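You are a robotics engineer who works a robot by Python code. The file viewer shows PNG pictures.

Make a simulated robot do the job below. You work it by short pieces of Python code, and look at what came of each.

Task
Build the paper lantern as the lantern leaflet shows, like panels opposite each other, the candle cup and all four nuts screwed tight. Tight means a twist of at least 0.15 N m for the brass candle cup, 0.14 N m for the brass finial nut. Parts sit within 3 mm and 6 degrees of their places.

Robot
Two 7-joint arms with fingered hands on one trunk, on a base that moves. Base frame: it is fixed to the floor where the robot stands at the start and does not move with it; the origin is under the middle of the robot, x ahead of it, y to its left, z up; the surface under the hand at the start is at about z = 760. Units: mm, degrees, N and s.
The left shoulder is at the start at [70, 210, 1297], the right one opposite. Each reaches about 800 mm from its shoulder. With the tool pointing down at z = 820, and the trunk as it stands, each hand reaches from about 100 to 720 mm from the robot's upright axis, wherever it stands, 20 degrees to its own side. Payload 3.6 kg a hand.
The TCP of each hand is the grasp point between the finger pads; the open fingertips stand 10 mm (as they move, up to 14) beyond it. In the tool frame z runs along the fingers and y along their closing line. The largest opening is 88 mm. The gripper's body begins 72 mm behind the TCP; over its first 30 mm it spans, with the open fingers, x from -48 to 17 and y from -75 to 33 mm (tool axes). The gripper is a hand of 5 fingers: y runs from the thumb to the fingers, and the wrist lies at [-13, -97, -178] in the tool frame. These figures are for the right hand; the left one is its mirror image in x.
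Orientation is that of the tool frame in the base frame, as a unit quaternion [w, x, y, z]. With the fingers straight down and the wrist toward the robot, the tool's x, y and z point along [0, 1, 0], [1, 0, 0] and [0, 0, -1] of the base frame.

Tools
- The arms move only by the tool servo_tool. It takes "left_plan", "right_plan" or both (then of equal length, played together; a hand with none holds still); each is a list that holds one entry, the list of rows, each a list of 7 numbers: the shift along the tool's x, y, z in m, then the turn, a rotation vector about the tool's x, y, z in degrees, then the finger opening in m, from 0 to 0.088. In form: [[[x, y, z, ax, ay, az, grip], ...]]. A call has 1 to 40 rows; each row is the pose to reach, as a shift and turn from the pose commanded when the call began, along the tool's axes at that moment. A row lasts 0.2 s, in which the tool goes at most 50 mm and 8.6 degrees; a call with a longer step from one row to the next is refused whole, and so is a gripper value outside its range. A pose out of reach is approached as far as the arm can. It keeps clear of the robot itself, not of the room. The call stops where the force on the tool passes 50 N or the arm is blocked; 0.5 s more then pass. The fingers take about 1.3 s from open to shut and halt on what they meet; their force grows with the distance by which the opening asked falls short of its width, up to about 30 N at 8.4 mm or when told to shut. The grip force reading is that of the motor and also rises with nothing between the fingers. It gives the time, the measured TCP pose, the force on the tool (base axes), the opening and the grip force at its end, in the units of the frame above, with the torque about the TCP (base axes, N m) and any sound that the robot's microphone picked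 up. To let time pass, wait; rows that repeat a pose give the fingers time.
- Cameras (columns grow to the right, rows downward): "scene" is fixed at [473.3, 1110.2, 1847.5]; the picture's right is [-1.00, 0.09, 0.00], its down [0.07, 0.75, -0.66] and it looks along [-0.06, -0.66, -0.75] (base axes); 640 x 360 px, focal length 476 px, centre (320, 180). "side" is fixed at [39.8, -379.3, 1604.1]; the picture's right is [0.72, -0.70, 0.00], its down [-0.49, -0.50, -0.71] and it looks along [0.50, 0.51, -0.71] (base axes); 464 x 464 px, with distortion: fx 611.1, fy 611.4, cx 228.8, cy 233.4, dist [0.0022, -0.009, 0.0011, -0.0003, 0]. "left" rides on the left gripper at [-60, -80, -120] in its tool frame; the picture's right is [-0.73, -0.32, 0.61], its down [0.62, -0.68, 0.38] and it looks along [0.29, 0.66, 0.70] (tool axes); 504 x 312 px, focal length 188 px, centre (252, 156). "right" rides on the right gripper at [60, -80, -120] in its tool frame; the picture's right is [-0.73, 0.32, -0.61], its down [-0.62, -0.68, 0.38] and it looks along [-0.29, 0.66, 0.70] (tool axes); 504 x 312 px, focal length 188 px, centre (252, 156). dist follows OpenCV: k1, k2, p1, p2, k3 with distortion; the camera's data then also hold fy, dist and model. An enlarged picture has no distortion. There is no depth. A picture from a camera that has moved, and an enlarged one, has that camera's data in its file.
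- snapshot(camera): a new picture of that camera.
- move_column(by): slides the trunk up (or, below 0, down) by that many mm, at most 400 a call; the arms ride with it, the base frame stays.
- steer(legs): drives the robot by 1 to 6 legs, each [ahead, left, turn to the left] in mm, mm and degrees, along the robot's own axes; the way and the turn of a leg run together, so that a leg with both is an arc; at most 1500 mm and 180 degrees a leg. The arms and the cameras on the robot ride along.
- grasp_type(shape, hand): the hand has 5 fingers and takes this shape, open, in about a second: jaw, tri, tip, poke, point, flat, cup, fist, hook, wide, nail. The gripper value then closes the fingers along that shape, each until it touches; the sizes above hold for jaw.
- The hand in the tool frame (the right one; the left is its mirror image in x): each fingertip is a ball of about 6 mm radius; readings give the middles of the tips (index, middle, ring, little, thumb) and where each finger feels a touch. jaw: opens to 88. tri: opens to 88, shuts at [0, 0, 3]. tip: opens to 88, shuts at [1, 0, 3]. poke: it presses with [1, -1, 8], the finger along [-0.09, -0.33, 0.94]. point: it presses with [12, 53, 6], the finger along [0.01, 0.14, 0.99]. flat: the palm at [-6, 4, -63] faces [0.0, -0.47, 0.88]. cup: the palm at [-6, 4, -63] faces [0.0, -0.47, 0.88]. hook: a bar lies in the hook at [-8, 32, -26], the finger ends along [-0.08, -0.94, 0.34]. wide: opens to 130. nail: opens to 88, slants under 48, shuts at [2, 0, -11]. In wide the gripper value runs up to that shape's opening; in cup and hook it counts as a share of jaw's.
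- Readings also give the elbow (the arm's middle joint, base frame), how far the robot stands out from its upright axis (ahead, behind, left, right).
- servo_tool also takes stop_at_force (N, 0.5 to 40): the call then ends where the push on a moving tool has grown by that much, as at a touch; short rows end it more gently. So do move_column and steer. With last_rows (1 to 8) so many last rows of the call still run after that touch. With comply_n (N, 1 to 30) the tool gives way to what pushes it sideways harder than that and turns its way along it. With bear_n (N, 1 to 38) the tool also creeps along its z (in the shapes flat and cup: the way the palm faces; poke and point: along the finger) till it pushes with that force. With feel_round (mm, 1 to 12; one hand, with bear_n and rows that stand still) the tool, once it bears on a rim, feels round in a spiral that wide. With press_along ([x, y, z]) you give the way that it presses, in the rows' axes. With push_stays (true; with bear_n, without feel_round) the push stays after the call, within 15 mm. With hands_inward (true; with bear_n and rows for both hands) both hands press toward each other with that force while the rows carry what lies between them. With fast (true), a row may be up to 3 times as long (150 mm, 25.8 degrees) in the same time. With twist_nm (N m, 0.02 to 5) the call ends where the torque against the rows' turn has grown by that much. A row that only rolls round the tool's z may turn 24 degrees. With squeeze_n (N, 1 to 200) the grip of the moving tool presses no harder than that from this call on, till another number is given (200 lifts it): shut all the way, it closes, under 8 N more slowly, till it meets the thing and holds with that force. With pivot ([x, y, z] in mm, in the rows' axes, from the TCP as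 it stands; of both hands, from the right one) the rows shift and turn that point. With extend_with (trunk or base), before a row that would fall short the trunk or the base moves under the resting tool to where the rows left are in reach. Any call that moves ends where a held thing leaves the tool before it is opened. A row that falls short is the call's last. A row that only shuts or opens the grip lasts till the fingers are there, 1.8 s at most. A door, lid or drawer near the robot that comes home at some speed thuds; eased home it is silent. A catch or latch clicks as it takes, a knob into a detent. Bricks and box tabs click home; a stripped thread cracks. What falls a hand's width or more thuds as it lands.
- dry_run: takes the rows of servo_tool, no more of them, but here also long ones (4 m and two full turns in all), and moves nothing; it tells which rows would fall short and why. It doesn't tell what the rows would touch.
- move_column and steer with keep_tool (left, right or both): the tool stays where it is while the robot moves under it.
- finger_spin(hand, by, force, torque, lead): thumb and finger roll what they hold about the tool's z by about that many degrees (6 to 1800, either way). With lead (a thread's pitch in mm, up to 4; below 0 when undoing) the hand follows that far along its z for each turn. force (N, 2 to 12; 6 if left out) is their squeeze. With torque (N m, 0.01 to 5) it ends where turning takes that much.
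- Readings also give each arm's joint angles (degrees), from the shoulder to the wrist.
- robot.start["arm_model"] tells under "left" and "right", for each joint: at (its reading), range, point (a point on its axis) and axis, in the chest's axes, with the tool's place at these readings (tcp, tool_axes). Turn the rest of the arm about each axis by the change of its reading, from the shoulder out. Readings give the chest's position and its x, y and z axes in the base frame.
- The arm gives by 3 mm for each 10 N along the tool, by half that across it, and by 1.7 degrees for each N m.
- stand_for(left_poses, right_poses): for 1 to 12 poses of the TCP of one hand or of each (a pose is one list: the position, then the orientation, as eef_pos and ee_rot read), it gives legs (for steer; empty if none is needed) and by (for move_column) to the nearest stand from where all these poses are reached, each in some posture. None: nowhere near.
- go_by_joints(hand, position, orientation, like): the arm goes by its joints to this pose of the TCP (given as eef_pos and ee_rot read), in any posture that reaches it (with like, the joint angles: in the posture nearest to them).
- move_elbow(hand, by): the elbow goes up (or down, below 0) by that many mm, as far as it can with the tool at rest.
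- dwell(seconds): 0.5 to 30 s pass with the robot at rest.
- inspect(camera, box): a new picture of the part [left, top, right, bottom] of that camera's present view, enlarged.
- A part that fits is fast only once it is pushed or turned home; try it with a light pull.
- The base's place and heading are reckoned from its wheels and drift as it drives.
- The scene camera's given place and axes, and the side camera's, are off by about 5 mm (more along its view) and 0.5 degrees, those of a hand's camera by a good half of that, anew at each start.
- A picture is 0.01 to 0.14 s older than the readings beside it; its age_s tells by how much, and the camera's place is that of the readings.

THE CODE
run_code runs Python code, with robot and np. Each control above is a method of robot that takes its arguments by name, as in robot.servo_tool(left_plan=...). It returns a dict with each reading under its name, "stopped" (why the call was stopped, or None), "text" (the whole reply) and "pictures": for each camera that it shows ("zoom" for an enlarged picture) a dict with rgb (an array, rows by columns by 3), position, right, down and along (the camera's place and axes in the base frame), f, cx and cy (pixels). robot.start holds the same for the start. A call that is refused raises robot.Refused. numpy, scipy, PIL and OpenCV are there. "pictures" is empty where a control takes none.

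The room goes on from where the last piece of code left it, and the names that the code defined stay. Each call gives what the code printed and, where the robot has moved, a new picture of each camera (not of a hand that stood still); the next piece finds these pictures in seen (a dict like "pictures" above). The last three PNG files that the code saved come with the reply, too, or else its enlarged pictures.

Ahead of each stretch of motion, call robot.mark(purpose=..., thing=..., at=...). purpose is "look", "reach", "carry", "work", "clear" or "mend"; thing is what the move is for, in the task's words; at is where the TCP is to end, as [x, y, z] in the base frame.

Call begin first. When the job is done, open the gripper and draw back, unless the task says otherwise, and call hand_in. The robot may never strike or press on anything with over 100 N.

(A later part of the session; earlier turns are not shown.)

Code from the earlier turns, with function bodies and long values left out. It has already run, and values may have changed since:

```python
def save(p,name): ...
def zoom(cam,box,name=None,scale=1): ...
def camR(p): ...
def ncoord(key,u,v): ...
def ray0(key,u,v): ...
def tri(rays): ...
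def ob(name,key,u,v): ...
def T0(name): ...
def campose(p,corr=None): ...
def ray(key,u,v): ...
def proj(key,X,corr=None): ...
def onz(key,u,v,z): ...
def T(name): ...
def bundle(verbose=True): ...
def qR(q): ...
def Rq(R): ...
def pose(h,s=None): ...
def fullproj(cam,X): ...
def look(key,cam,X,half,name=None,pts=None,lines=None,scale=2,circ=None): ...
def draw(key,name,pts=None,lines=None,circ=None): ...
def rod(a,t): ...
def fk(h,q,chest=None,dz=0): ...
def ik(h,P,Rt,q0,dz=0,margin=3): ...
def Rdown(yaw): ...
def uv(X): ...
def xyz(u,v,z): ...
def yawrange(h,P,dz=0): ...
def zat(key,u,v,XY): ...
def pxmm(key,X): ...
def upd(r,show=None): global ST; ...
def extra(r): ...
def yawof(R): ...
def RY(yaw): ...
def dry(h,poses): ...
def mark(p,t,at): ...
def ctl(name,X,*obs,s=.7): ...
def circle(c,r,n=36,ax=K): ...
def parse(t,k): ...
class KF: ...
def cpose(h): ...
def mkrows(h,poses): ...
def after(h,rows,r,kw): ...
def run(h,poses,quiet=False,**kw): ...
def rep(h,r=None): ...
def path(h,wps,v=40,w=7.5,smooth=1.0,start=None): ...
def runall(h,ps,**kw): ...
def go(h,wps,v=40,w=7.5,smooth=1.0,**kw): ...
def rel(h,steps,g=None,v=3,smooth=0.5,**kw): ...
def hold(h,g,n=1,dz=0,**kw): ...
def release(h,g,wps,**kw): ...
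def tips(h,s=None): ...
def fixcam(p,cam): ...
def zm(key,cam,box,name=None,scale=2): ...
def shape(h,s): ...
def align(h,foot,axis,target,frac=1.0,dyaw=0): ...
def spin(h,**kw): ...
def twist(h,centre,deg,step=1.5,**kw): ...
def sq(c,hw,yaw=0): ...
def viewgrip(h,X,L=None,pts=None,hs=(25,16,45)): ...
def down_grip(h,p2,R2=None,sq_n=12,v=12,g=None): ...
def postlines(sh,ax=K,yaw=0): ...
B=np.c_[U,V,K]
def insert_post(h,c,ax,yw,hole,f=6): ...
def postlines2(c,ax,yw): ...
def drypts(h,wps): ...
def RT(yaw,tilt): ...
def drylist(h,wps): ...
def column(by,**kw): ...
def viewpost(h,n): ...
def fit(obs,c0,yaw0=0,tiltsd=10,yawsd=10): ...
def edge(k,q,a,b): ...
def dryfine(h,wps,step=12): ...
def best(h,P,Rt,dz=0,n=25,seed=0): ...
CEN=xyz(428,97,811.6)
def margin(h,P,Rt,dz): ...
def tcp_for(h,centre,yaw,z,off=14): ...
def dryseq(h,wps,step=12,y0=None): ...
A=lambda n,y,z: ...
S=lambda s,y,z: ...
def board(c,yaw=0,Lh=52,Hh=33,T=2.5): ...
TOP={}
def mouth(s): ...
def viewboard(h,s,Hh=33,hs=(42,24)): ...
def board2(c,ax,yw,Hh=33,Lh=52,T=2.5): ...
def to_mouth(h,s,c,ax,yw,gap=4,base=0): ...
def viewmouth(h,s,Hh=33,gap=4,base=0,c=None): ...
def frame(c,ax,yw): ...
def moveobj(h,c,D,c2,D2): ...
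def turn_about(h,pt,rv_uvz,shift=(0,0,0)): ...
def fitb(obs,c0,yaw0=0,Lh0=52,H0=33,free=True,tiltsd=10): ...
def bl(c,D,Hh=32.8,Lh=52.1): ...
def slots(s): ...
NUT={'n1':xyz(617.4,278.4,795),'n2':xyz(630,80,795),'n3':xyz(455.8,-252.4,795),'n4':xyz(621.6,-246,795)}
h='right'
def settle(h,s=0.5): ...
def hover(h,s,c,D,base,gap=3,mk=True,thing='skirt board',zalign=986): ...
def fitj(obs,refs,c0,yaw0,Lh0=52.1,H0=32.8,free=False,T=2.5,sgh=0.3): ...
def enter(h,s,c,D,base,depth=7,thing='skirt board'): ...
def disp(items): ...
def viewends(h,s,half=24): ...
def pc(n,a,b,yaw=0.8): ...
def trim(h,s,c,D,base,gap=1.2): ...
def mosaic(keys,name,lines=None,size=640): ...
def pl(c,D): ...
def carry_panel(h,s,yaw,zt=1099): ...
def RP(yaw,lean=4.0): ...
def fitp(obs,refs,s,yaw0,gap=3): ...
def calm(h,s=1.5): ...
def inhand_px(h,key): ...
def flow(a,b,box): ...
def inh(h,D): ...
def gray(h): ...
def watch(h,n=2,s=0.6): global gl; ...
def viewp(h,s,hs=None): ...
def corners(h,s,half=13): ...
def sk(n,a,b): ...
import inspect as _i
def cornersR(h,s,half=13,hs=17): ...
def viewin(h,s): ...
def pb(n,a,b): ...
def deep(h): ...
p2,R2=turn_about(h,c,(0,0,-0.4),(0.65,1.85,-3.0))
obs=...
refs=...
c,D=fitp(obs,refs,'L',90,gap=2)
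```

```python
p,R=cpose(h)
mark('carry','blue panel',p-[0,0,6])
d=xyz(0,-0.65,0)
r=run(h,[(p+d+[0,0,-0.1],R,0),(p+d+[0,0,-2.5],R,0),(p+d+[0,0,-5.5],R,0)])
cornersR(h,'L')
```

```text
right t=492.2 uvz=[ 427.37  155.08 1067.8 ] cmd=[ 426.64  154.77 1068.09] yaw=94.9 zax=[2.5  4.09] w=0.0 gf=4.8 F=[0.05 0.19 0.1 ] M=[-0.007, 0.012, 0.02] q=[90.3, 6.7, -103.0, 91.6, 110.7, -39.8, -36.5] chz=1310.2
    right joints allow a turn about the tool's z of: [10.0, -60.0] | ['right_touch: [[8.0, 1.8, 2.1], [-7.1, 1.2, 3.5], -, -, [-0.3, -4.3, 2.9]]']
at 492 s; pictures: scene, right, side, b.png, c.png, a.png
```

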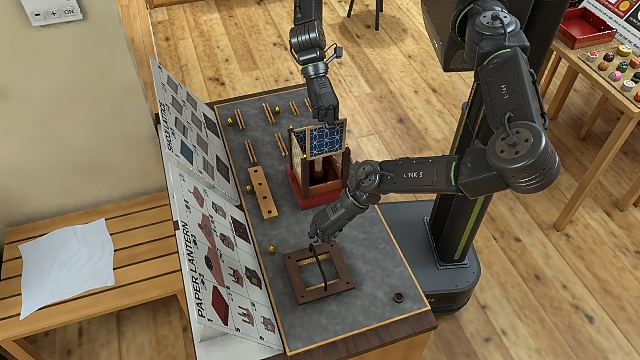

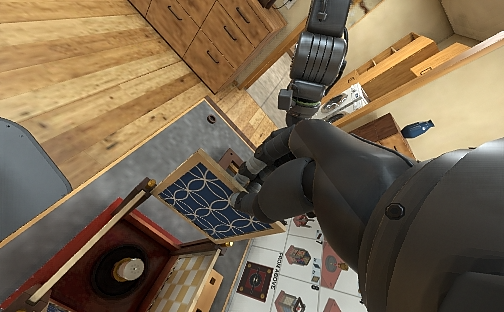

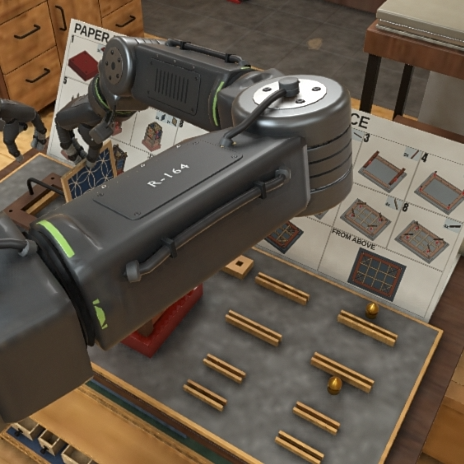

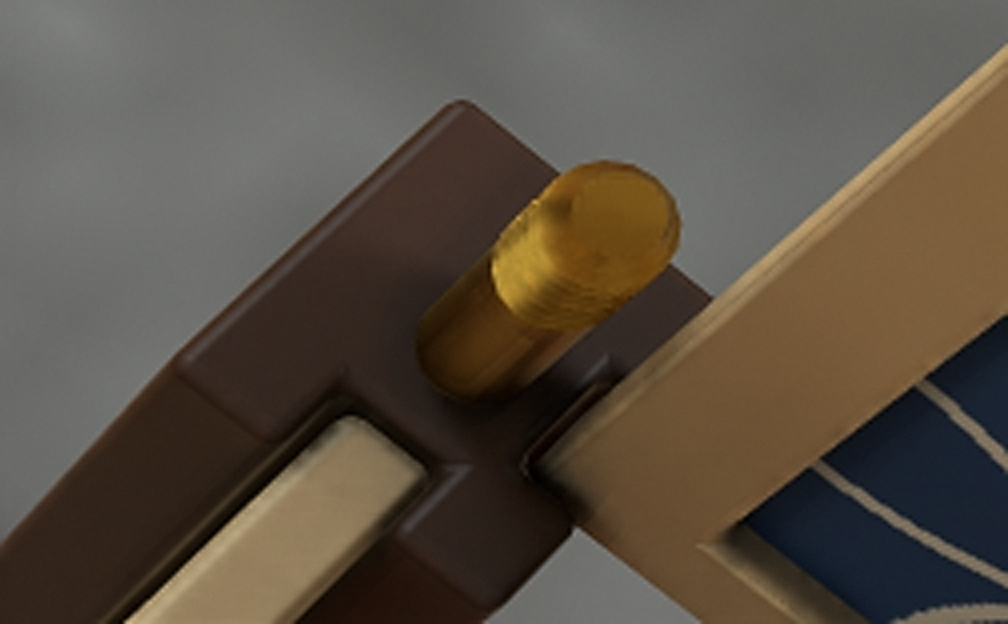

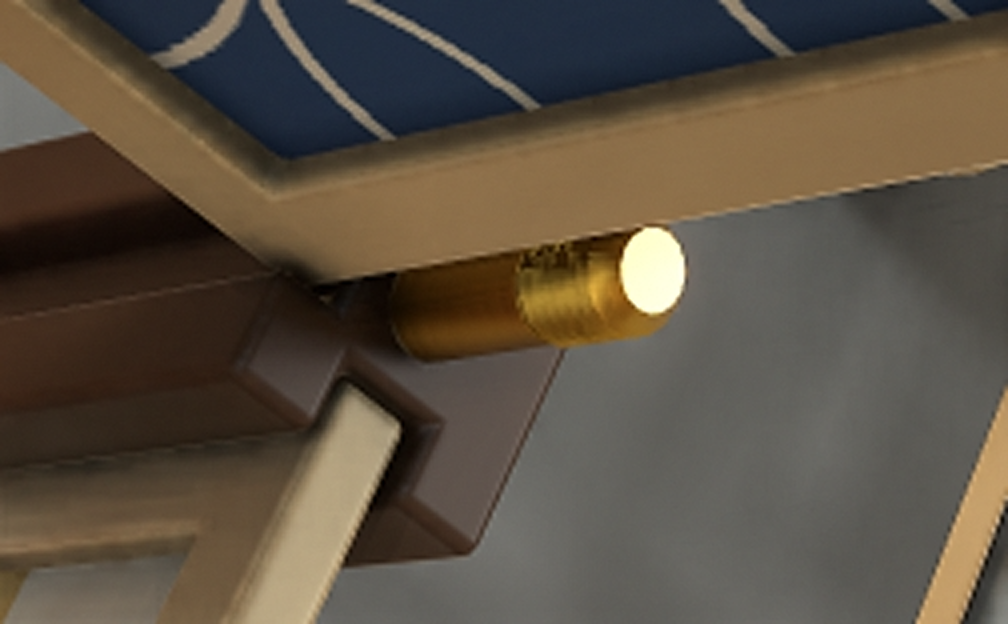

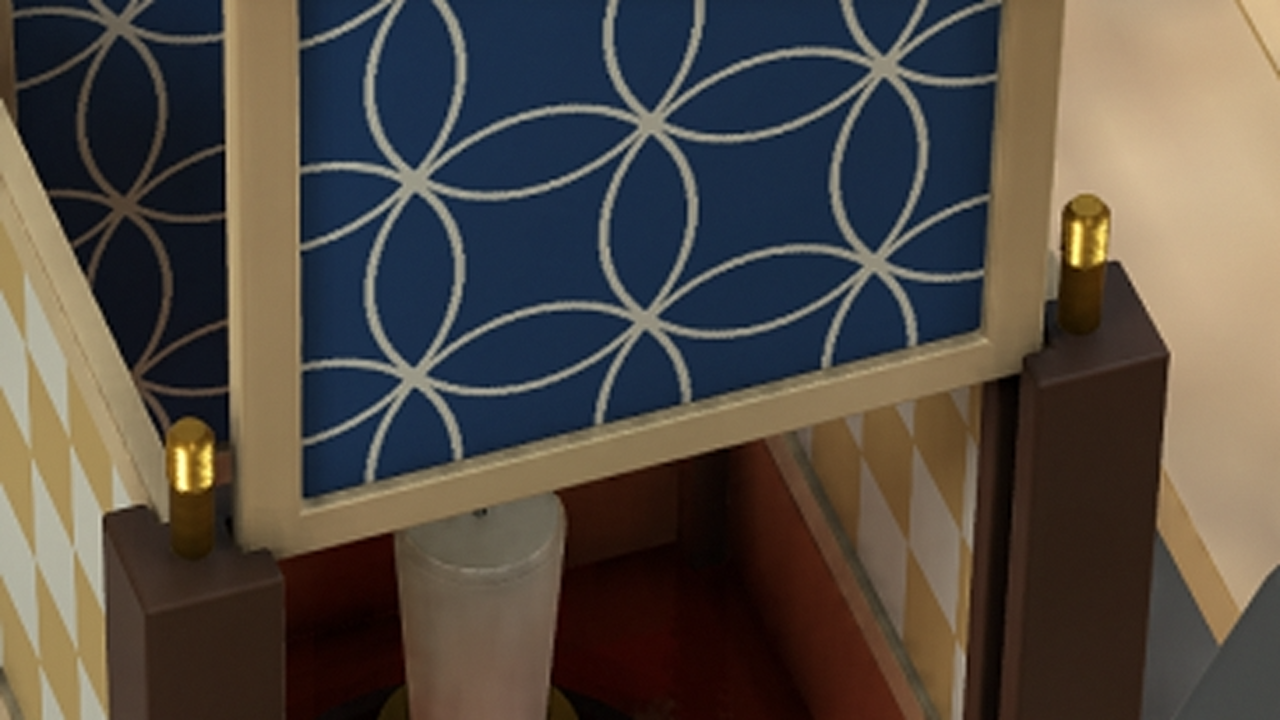

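```python
p,R=cpose(h); q=p+xyz(0.2,0.2,0)
ps=path(h,[(np.r_[q[:2],1050],None,0,6),(np.r_[q[:2],970],None,0,10),(np.r_[q[:2],958],None,0,5)],smooth=0.5)
r=dry(h,ps)
if 'every row is in reach' in r['text']:
    mark('carry','blue panel',ps[-1][0])
    r=run(h,ps)
    look('g3',h,xyz(428,154,940),75,'b.png',pts=list(TOP.values()))
    look('k3','scene',xyz(428,154,915),26,'a.png',pts=list(TOP.values()))
```

```text
dry 15 : every row is in reach | right fingertips at the last pose, as now bent (base frame): [[367.0, 258.0, 956.0], [381.0, 261.0, 955.0], [396.0, 253.0, 1013.0], [405.0, 255.0, 1017.0], [378.0, 247.0, 955.0]]
right t=495.6 uvz=[426.76 154.71 958.7 ] cmd=[426.81 154.87 958.2 ] yaw=94.9 zax=[2.5  4.08] w=0.5 gf=5.2 F=[-0.58 -0.68 -0.7 ] M=[-0.005, -0.019, 0.03] q=[77.0, 3.9, -107.8, 82.1, 105.9, -34.5, -45.0] chz=1313.5
    right joints allow a turn about the tool's z of: [10.0, -60.0] | ['right_touch: [[8.7, 1.8, 3.0], [-6.9, 1.0, 3.6], -, -, [0.0, -3.5, 3.0]]']
at 496 s; pictures: scene, right, side, b.png, a.png
```

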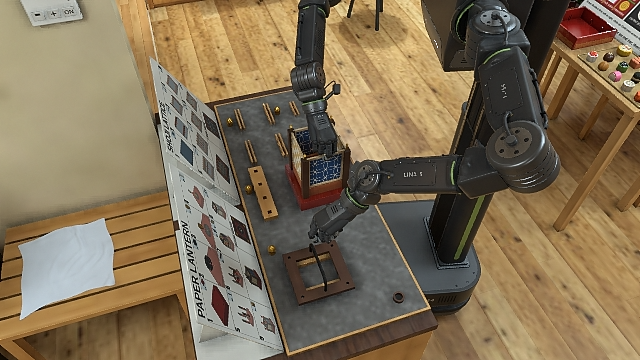

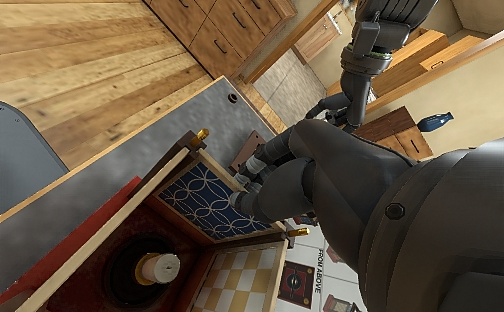

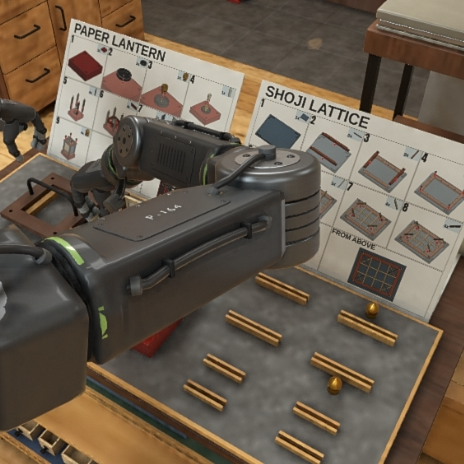

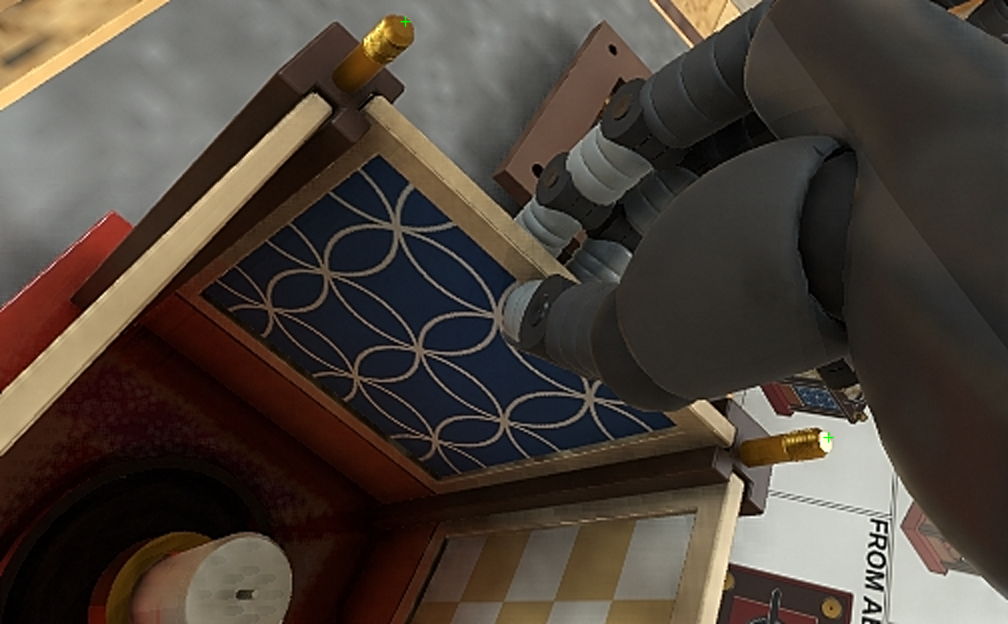

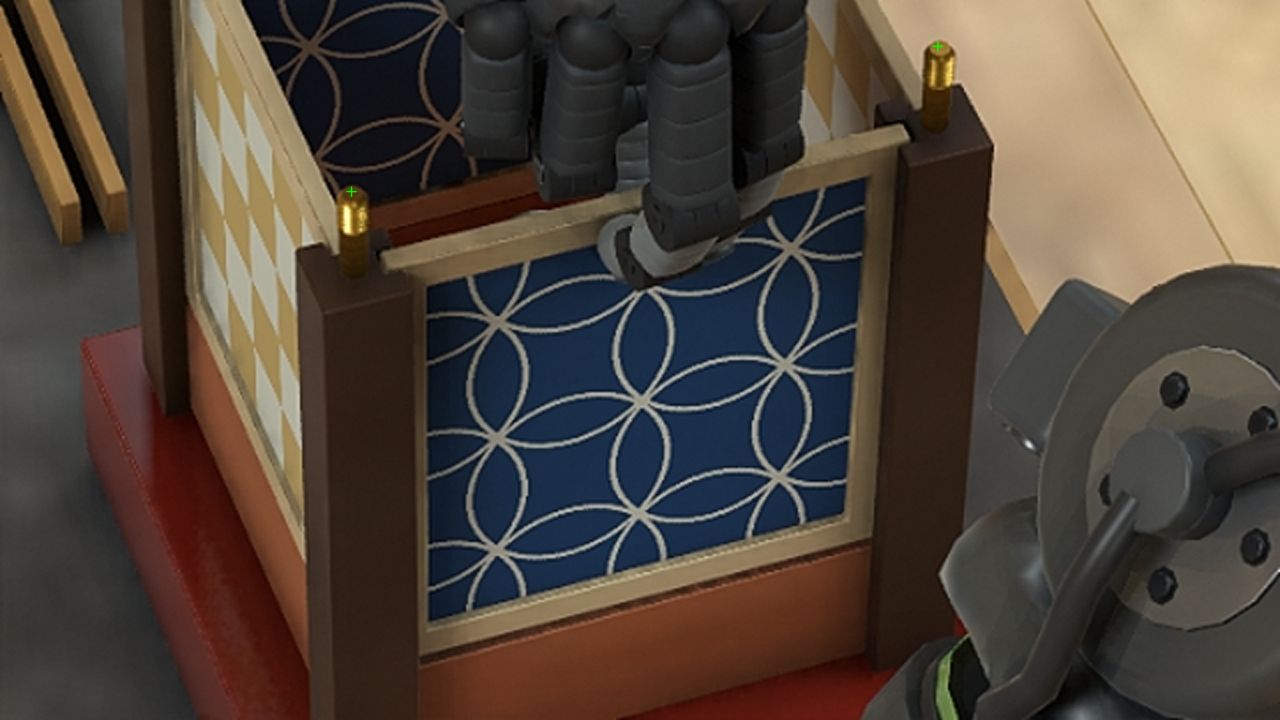

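```python
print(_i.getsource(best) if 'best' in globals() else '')
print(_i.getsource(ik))
NUT['n2']=xyz(627.1,57.8,795)
for hh,items,yaws in [('right',[('n3',xyz(455.7,-251.8,795)),('n4',xyz(621.6,-246,795)),('NR',np.r_[TOP['NR'][:2],992]),('FR',np.r_[TOP['FR'][:2],992])],(-20,0,20,45,70,90)),
                      ('left',[('n1',xyz(616.6,277.9,795)),('n2',xyz(627.1,57.8,795)),('NL',np.r_[TOP['NL'][:2],992]),('FL',np.r_[TOP['FL'][:2],992])],(20,0,-20,-45,-70,-90))]:
    for n,P in items:
        print(hh,n,[[margin(hh,P,RY(y),dz) for y in yaws] for dz in (0,-80)])
```

```text
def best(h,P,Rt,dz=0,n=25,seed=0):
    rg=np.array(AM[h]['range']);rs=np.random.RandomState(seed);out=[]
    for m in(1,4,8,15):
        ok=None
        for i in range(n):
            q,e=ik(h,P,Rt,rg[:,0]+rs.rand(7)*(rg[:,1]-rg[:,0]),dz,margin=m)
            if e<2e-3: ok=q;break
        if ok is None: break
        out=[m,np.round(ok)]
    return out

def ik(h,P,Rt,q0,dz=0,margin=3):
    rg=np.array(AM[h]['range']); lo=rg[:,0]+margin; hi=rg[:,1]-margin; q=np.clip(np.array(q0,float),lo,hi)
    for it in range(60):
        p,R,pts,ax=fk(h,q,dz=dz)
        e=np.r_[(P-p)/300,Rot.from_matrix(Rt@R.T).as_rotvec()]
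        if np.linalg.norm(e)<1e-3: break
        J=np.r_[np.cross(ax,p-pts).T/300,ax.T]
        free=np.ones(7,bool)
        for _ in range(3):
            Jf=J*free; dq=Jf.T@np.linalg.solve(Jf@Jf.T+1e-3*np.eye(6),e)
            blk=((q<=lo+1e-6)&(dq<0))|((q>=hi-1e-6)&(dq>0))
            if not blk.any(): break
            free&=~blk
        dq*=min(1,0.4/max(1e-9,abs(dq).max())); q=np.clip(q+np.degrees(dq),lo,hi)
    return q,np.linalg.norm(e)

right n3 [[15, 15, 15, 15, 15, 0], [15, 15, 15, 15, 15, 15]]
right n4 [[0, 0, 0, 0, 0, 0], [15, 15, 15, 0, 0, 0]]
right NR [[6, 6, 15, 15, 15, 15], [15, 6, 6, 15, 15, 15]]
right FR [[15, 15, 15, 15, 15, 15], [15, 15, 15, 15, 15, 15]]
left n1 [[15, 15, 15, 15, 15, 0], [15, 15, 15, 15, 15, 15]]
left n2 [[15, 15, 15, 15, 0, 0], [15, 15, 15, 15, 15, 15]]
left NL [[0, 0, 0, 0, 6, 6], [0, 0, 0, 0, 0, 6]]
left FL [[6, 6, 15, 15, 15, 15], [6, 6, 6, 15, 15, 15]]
at 496 s; pictures: none, as the robot has not moved
```

```python
p,R=cpose(h)
p1=p-[0,0,1.5]
mark('clear','blue panel',np.r_[p[:2],1008])
ps=[(p1,R,0),(p1,R,16)]+path(h,[(np.r_[p[:2],975],None,16,10),(np.r_[p[:2],1010],None,16,20)],start=(p1,R,16),smooth=0.5)
r=run(h,ps)
Pw=xyz(455.7,-251.8,855)
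ps=path(h,[(xyz(430,100,1020),RY(90),20),(xyz(440,-80,1015),RY(75),28),(Pw+xyz(0,25,50),RY(65),32),(Pw,RY(65),32,22)])
r=dry(h,ps)
if 'every row is in reach' in r['text']:
    mark('reach','brass finial nut',Pw)
    r=run(h,ps)
    look('s1','side',np.r_[CEN[:2],945],66,'a.png',pts=list(TOP.values()))
    look('s2','scene',np.r_[CEN[:2],925],40,'b.png',pts=list(TOP.values()))
    look('n3h',h,xyz(455.7,-251.8,790),14,'c.png')
```

```text
right t=498.6 uvz=[ 426.61  157.01 1011.  ] cmd=[ 426.77  155.39 1010.24] yaw=94.9 zax=[2.52 4.08] w=14.2 gf=0.0 F=[-0.65 -0.15  0.4 ] M=[0.058, 0.027, 0.03] q=[83.3, 5.2, -106.3, 87.4, 107.4, -36.2, -40.2] chz=1314.9
    right joints allow a turn about the tool's z of: [10.0, -70.0] | []
dry 16 : every row is in reach | right fingertips at the last pose, as now bent (base frame): [[498.0, -118.0, 850.0], [512.0, -121.0, 850.0], [522.0, -144.0, 900.0], [531.0, -146.0, 905.0], [500.0, -147.0, 850.0]]
right t=502.3 uvz=[ 454.74 -250.07  854.3 ] cmd=[ 455.1  -250.84  854.33] yaw=65.0 zax=[-0.05  0.18] w=28.7 gf=0.1 F=[0.24 0.15 0.2 ] M=[0.01, -0.002, 0.0] q=[61.5, 42.8, -97.5, 64.1, 127.5, -42.8, -84.4] chz=1315.1
    right joints allow a turn about the tool's z of: [30.0, -40.0] | []
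at 502 s; pictures: scene, right, side, a.png, b.png, c.png
```

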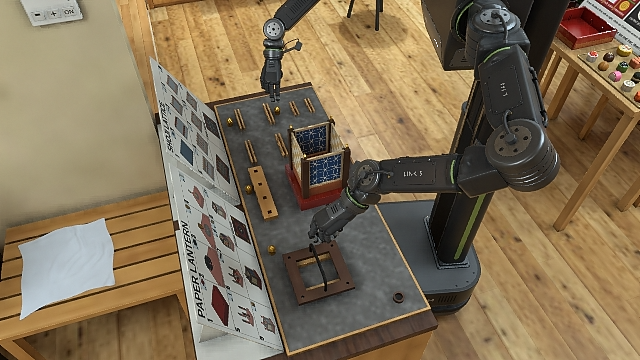

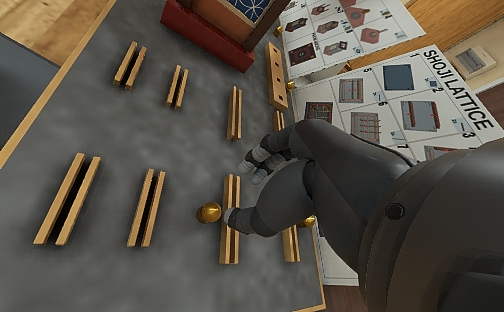

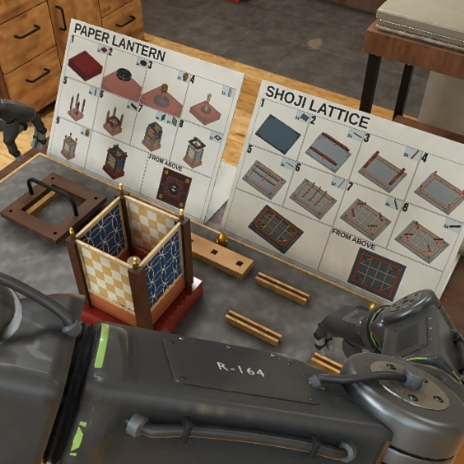

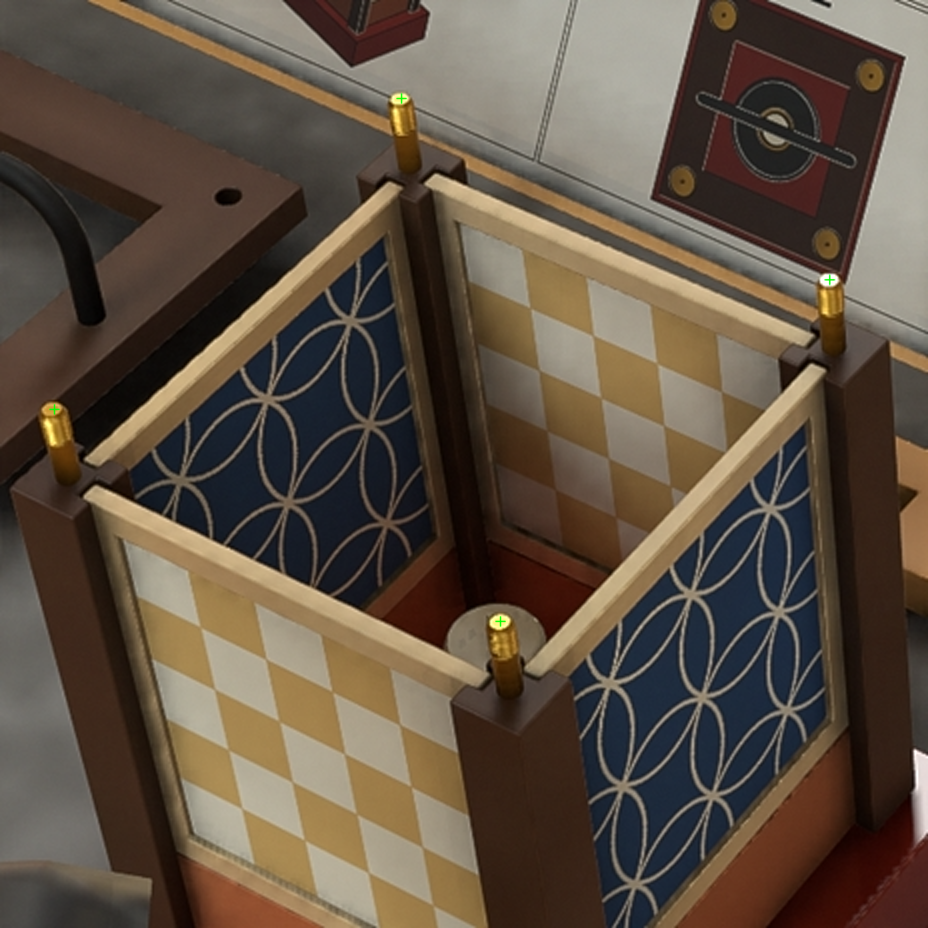

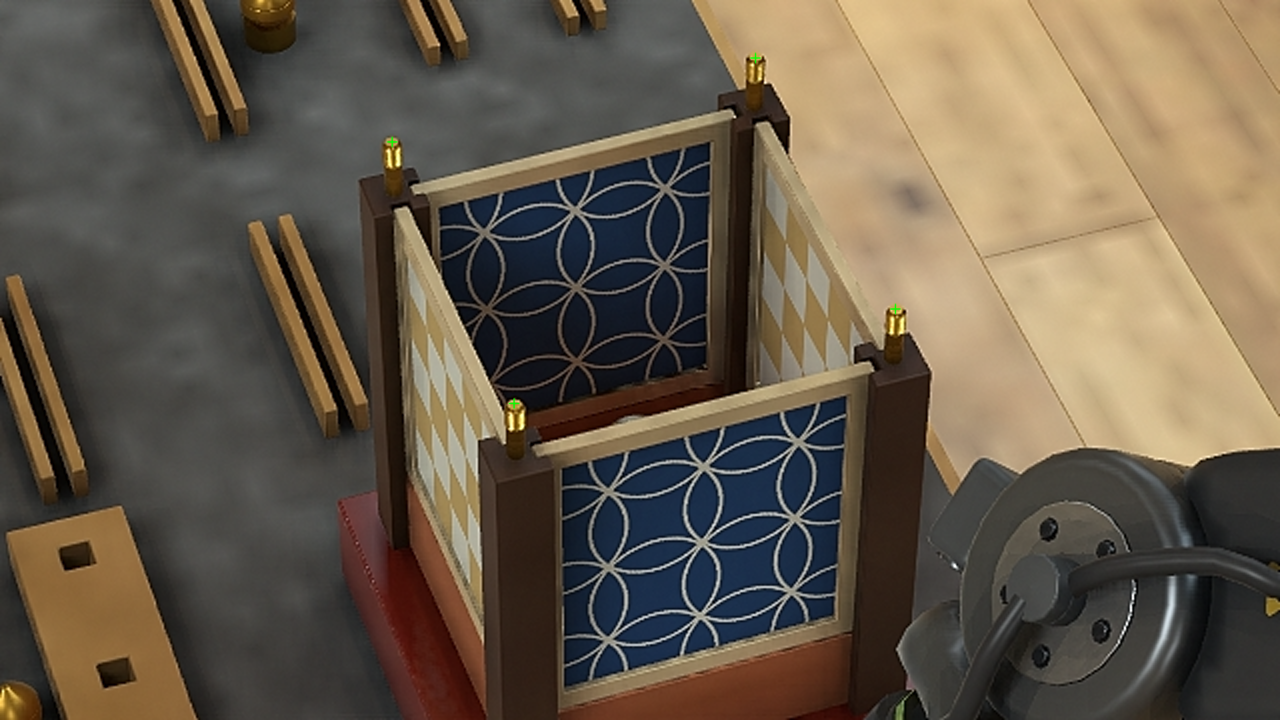

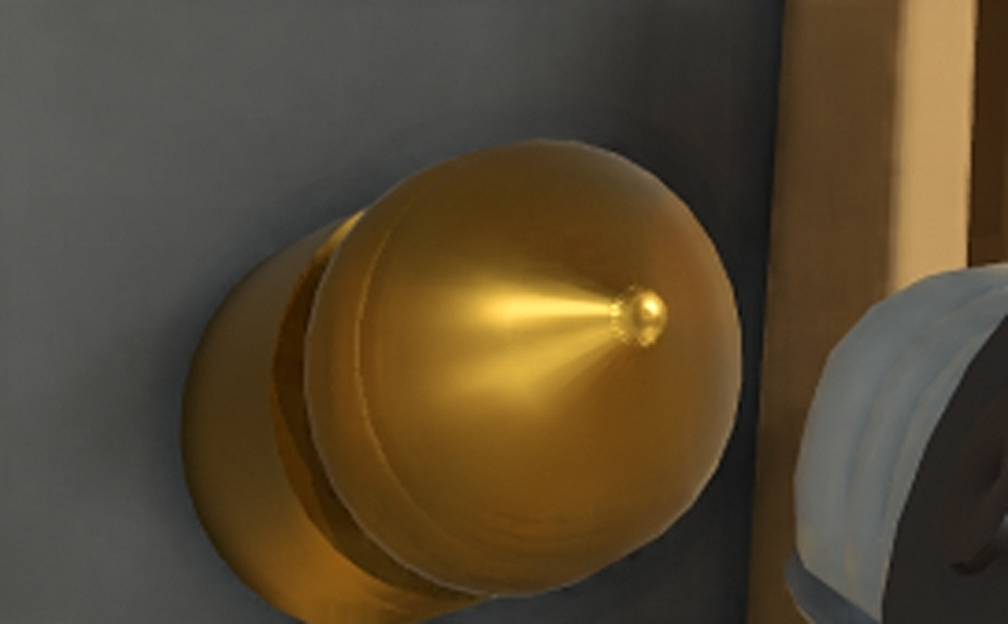

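```python
h='left'
X=xyz(524,382,815)
look('t1','side',X,58,'a.png'); look('t2','scene',X,34,'b.png'); look('t3','left',X,75,'c.png')
rep('left')
```

```text
left t=502.3 uvz=[503.01 382.46 943.4 ] cmd=[502.52 385.88 942.8 ] yaw=-0.1 zax=[-0.11 -0.23] w=27.1 gf=0.1 F=[ 0.29  0.75 -0.1 ] M=[-0.017, -0.027, -0.02] q=[81.8, 86.3, -120.7, 116.9, 23.6, -40.5, 82.5] chz=1315.1
at 502 s; pictures: a.png, b.png, c.png
```

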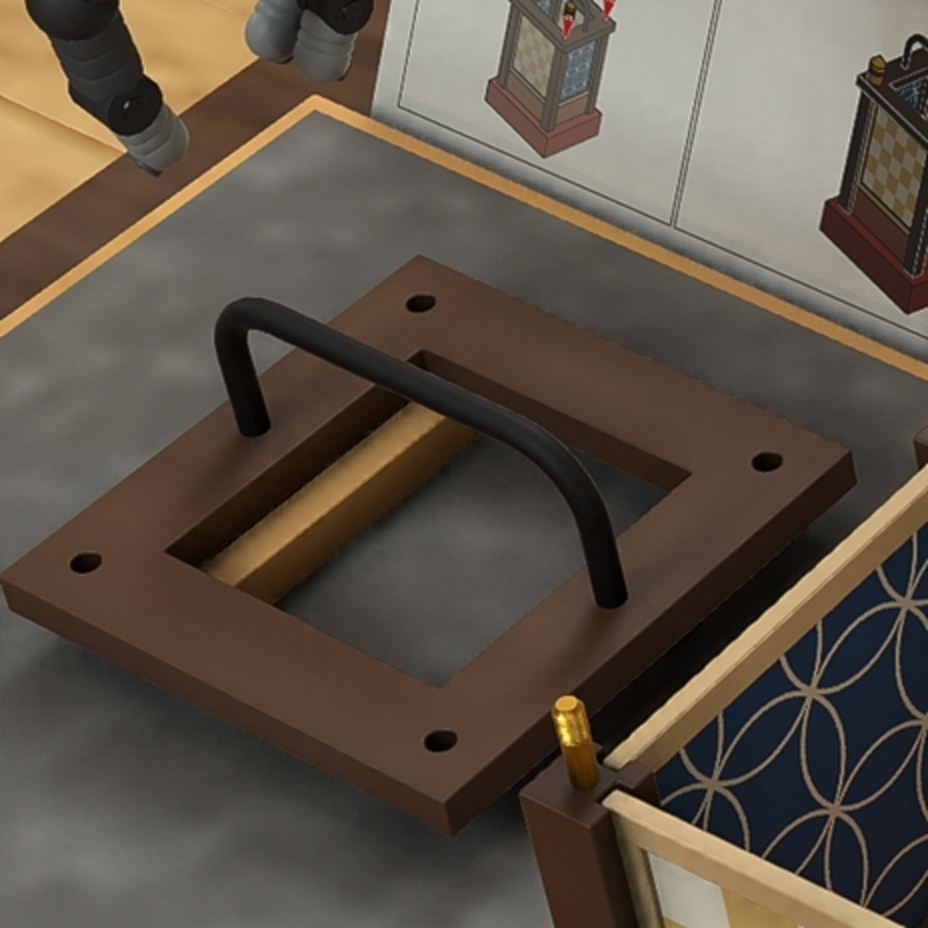

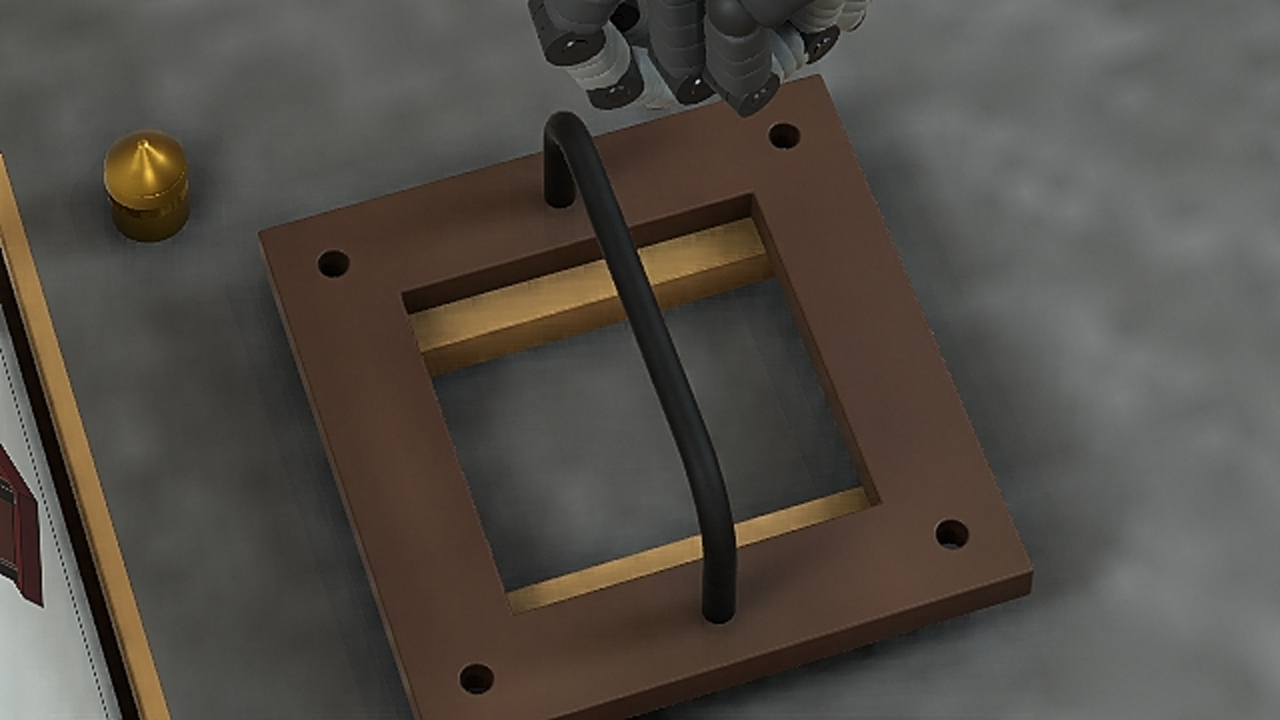

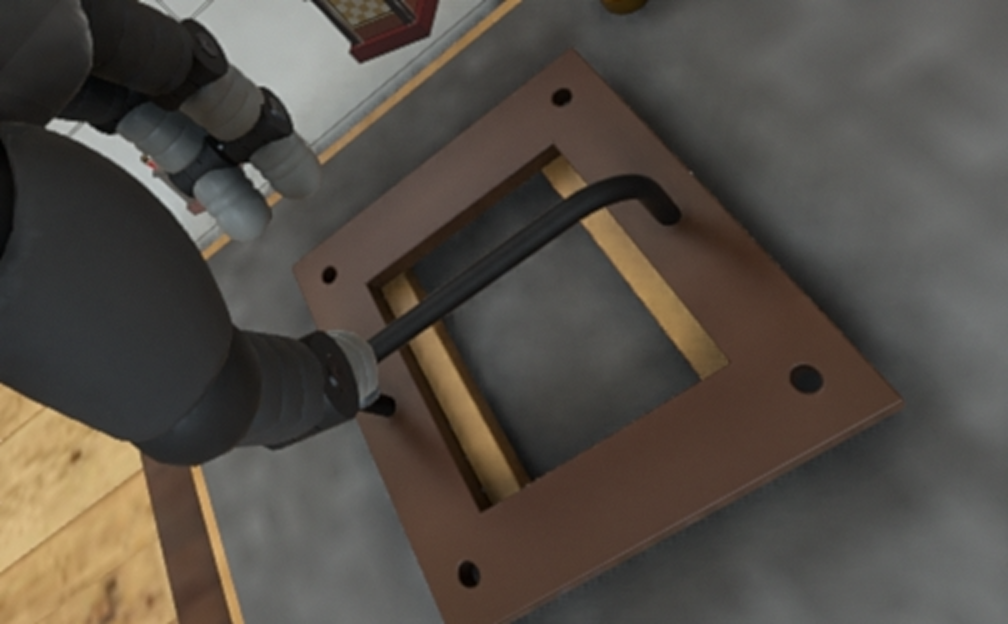

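```python
HP={'FL':[('t1',421,303),('t2',477,678),('t3',329,274)],'FR':[('t1',767,461),('t2',333,263),('t3',562,96)],'NL':[('t1',86,562),('t2',952,534),('t3',469,573)],'NR':[('t1',441,741),('t2',785,135),('t3',806,378)]}
HO={}
for n,o in HP.items():
    X=tri([ray(*a) for a in o[:2]]); X=X[0] if isinstance(X,tuple) else X; HO[n]=X
    print(n,uv(X),proj('t3',X)[0],o[2])
Xc=tri([ray('t1',444,803),ray('t2',820,74)]); Xc=Xc[0] if isinstance(Xc,tuple) else Xc; print('corner',uv(Xc))
for t in (8,9,10,11): print(t,proj('t1',Xc-[0,0,t])[0])
fc=np.mean(list(HO.values()),0); print(uv(fc))
for z in (40,43,46,49): print(z,proj('t1',fc+[0,0,z])[0],proj('t2',fc+[0,0,z])[0],proj('t3',fc+[0,0,z])[0])
```

```text
FL [582.29 439.78 799.18] [331.54 273.36] ('t3', 329, 274)
FR [582.39 324.28 799.34] [565.28  95.28] ('t3', 562, 96)
NL [466.92 439.87 799.37] [471.22 572.54] ('t3', 469, 573)
NR [466.66 324.11 799.38] [811.86 377.49] ('t3', 806, 378)
corner [452.22 309.68 799.03]
8 [451.41 826.96]
9 [452.27 829.96]
10 [453.12 832.96]
11 [453.97 835.96]
[524.56 382.01 799.32]
40 [397.41 386.87] [638.62 305.81] [473.07 288.17]
43 [394.82 377.32] [638.7  298.87] [468.9  285.93]
46 [392.22 367.73] [638.79 291.91] [464.66 283.65]
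49 [389.62 358.1 ] [638.87 284.92] [460.34 281.33]
at 502 s; pictures: none, as the robot has not moved
```

```python
HS=57.8; FO=72.2; FT=10.6
def frl(c,D):
    sqr=lambda hw,z:[c+D@np.array([a*hw,b*hw,z]) for a,b in[(1,1),(1,-1),(-1,-1),(-1,1),(1,1)]]
    L=[sqr(FO,0),sqr(FO,-FT)]
    for a,b in[(1,1),(1,-1),(-1,-1),(-1,1)]:
        L.append([c+D@np.array([a*HS+3.7*np.cos(t),b*HS+3.7*np.sin(t),0]) for t in np.linspace(0,2*np.pi,25)])
    return L
Pg=fc+xyz(1.0,0,45.5)
mark('reach','top frame',Pg)
r=go(h,[(Pg+[0,0,35],RY(0),24,25),(Pg,RY(0),22,12)])
bar=[[fc+xyz(0,-30,43.5),fc+xyz(0,30,43.5)],[fc+xyz(0,0,35),fc+xyz(0,0,52)]]
viewgrip(h,fc+[0,0,46],L=bar,hs=(18,12,35))
print([uv(t) for t in tips(h)[[0,1,4]]])
```

```text
(pose differs from commanded) [ 0.01 -4.93  1.18] [-0.07  0.09 -0.09]
left t=504.3 uvz=[525.58 377.08 846.  ] cmd=[525.58 377.17 845.98] yaw=-0.1 zax=[-0.06 -0.05] w=21.7 gf=0.0 F=[ 0.03 -0.73 -0.1 ] M=[-0.012, -0.007, 0.02] q=[65.6, 70.5, -118.1, 97.8, 7.0, -32.9, 103.7] chz=1315.1
    left joints allow a turn about the tool's z of: [150.0, -150.0] | []
[array([542.06, 370.25, 842.07]), array([542.58, 383.65, 842.76]), array([507.47, 377.69, 842.6 ])]
at 504 s; pictures: scene, left, side, a.png, b.png, c.png
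```

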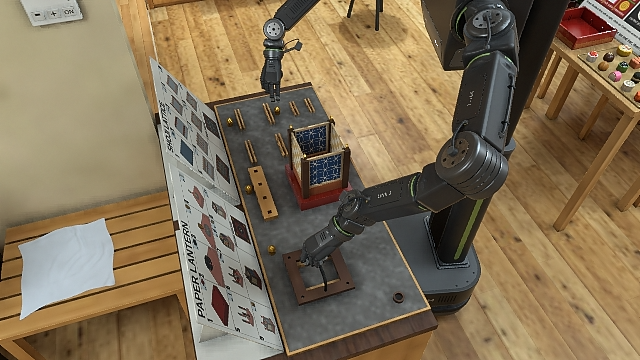

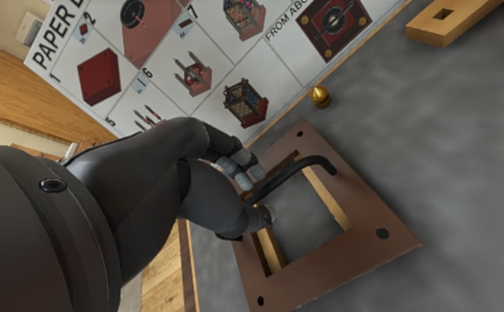

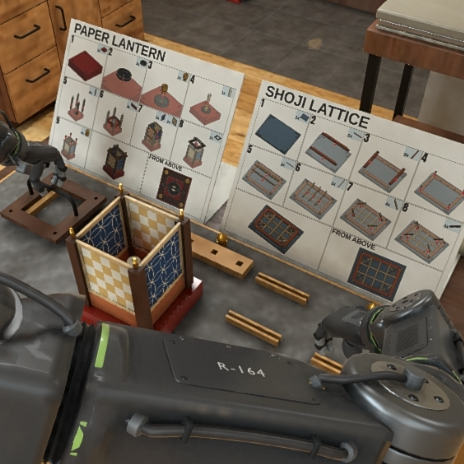

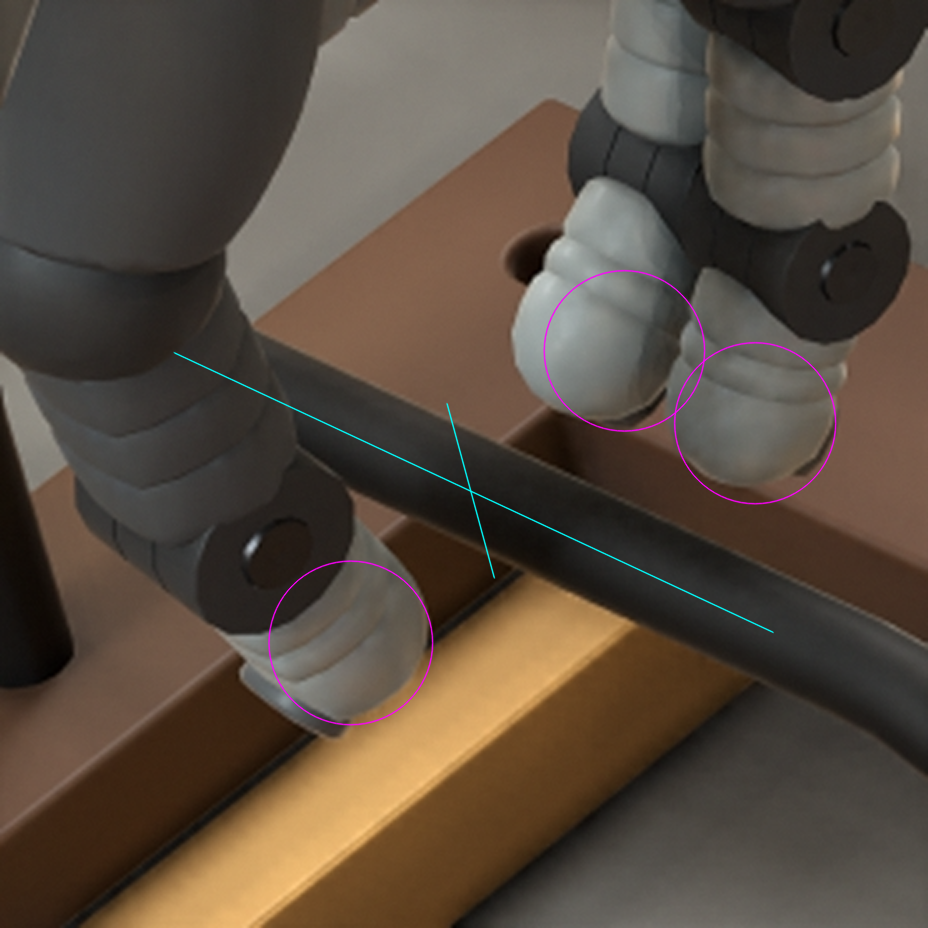

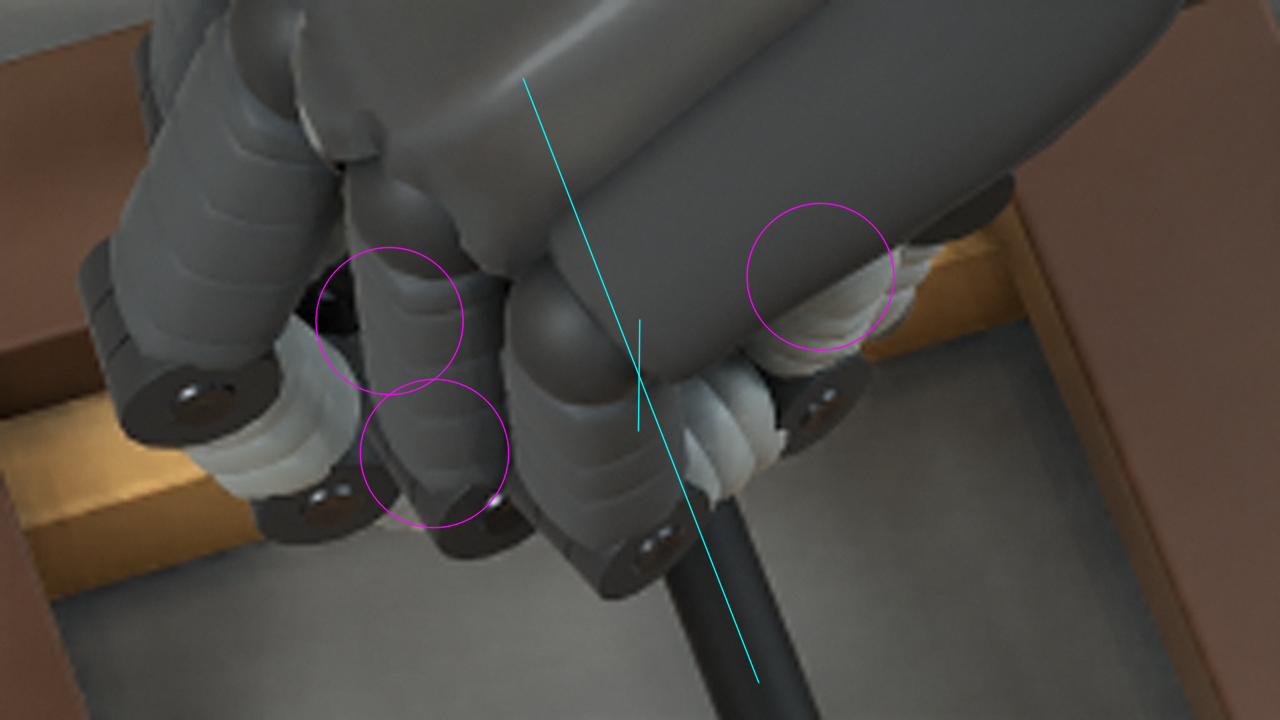

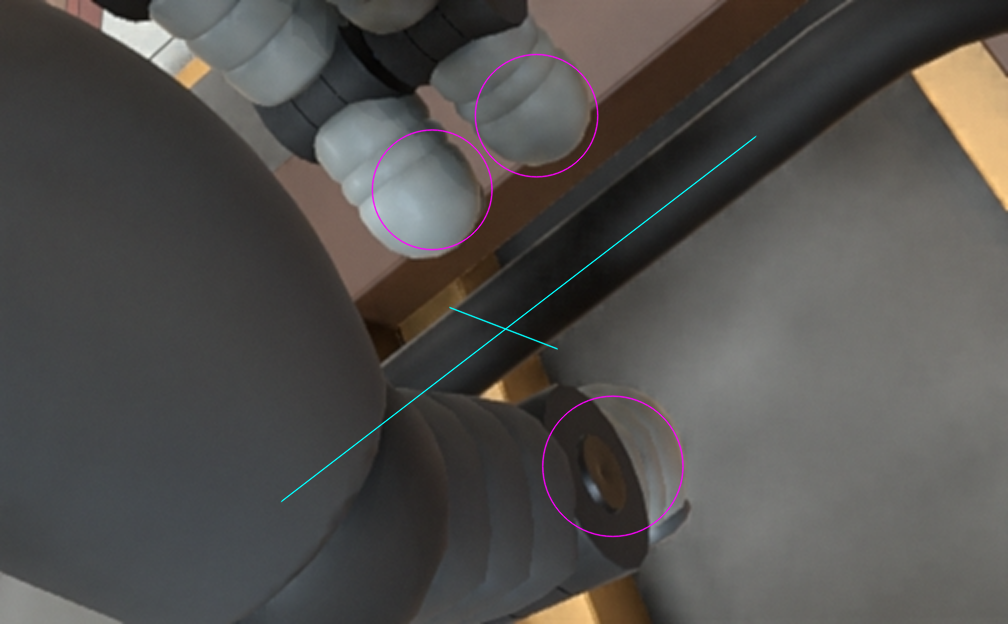

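```python
r=down_grip(h,Pg+xyz(0,-0.4,-0.3),RY(0),sq_n=6,v=3,g=18)
look('t1','side',fc+[0,0,15],58,'a.png',lines=frl(fc,B)); look('f3',h,fc+[0,0,44],35,'c.png')
```

```text
left t=507.0 uvz=[525.59 382.95 844.5 ] cmd=[525.58 382.28 844.51] yaw=-0.1 zax=[-0.04 -0.03] w=3.7 gf=5.9 F=[-0.87  0.63  0.  ] M=[-0.036, -0.022, 0.0] q=[65.1, 70.9, -117.9, 97.1, 6.5, -31.9, 103.9] chz=1315.1
    left joints allow a turn about the tool's z of: [140.0, -150.0] | ['left_touch: [[-6.5, 3.7, 2.8], [7.1, 4.1, 3.0], -, -, [-0.1, -3.6, 2.3]]']
    tips [-6.7, 8.8, 3.7] [6.8, 7.9, 4.1] [0.4, -9.4, 2.4]
at 507 s; pictures: scene, left, side, a.png, c.png
```

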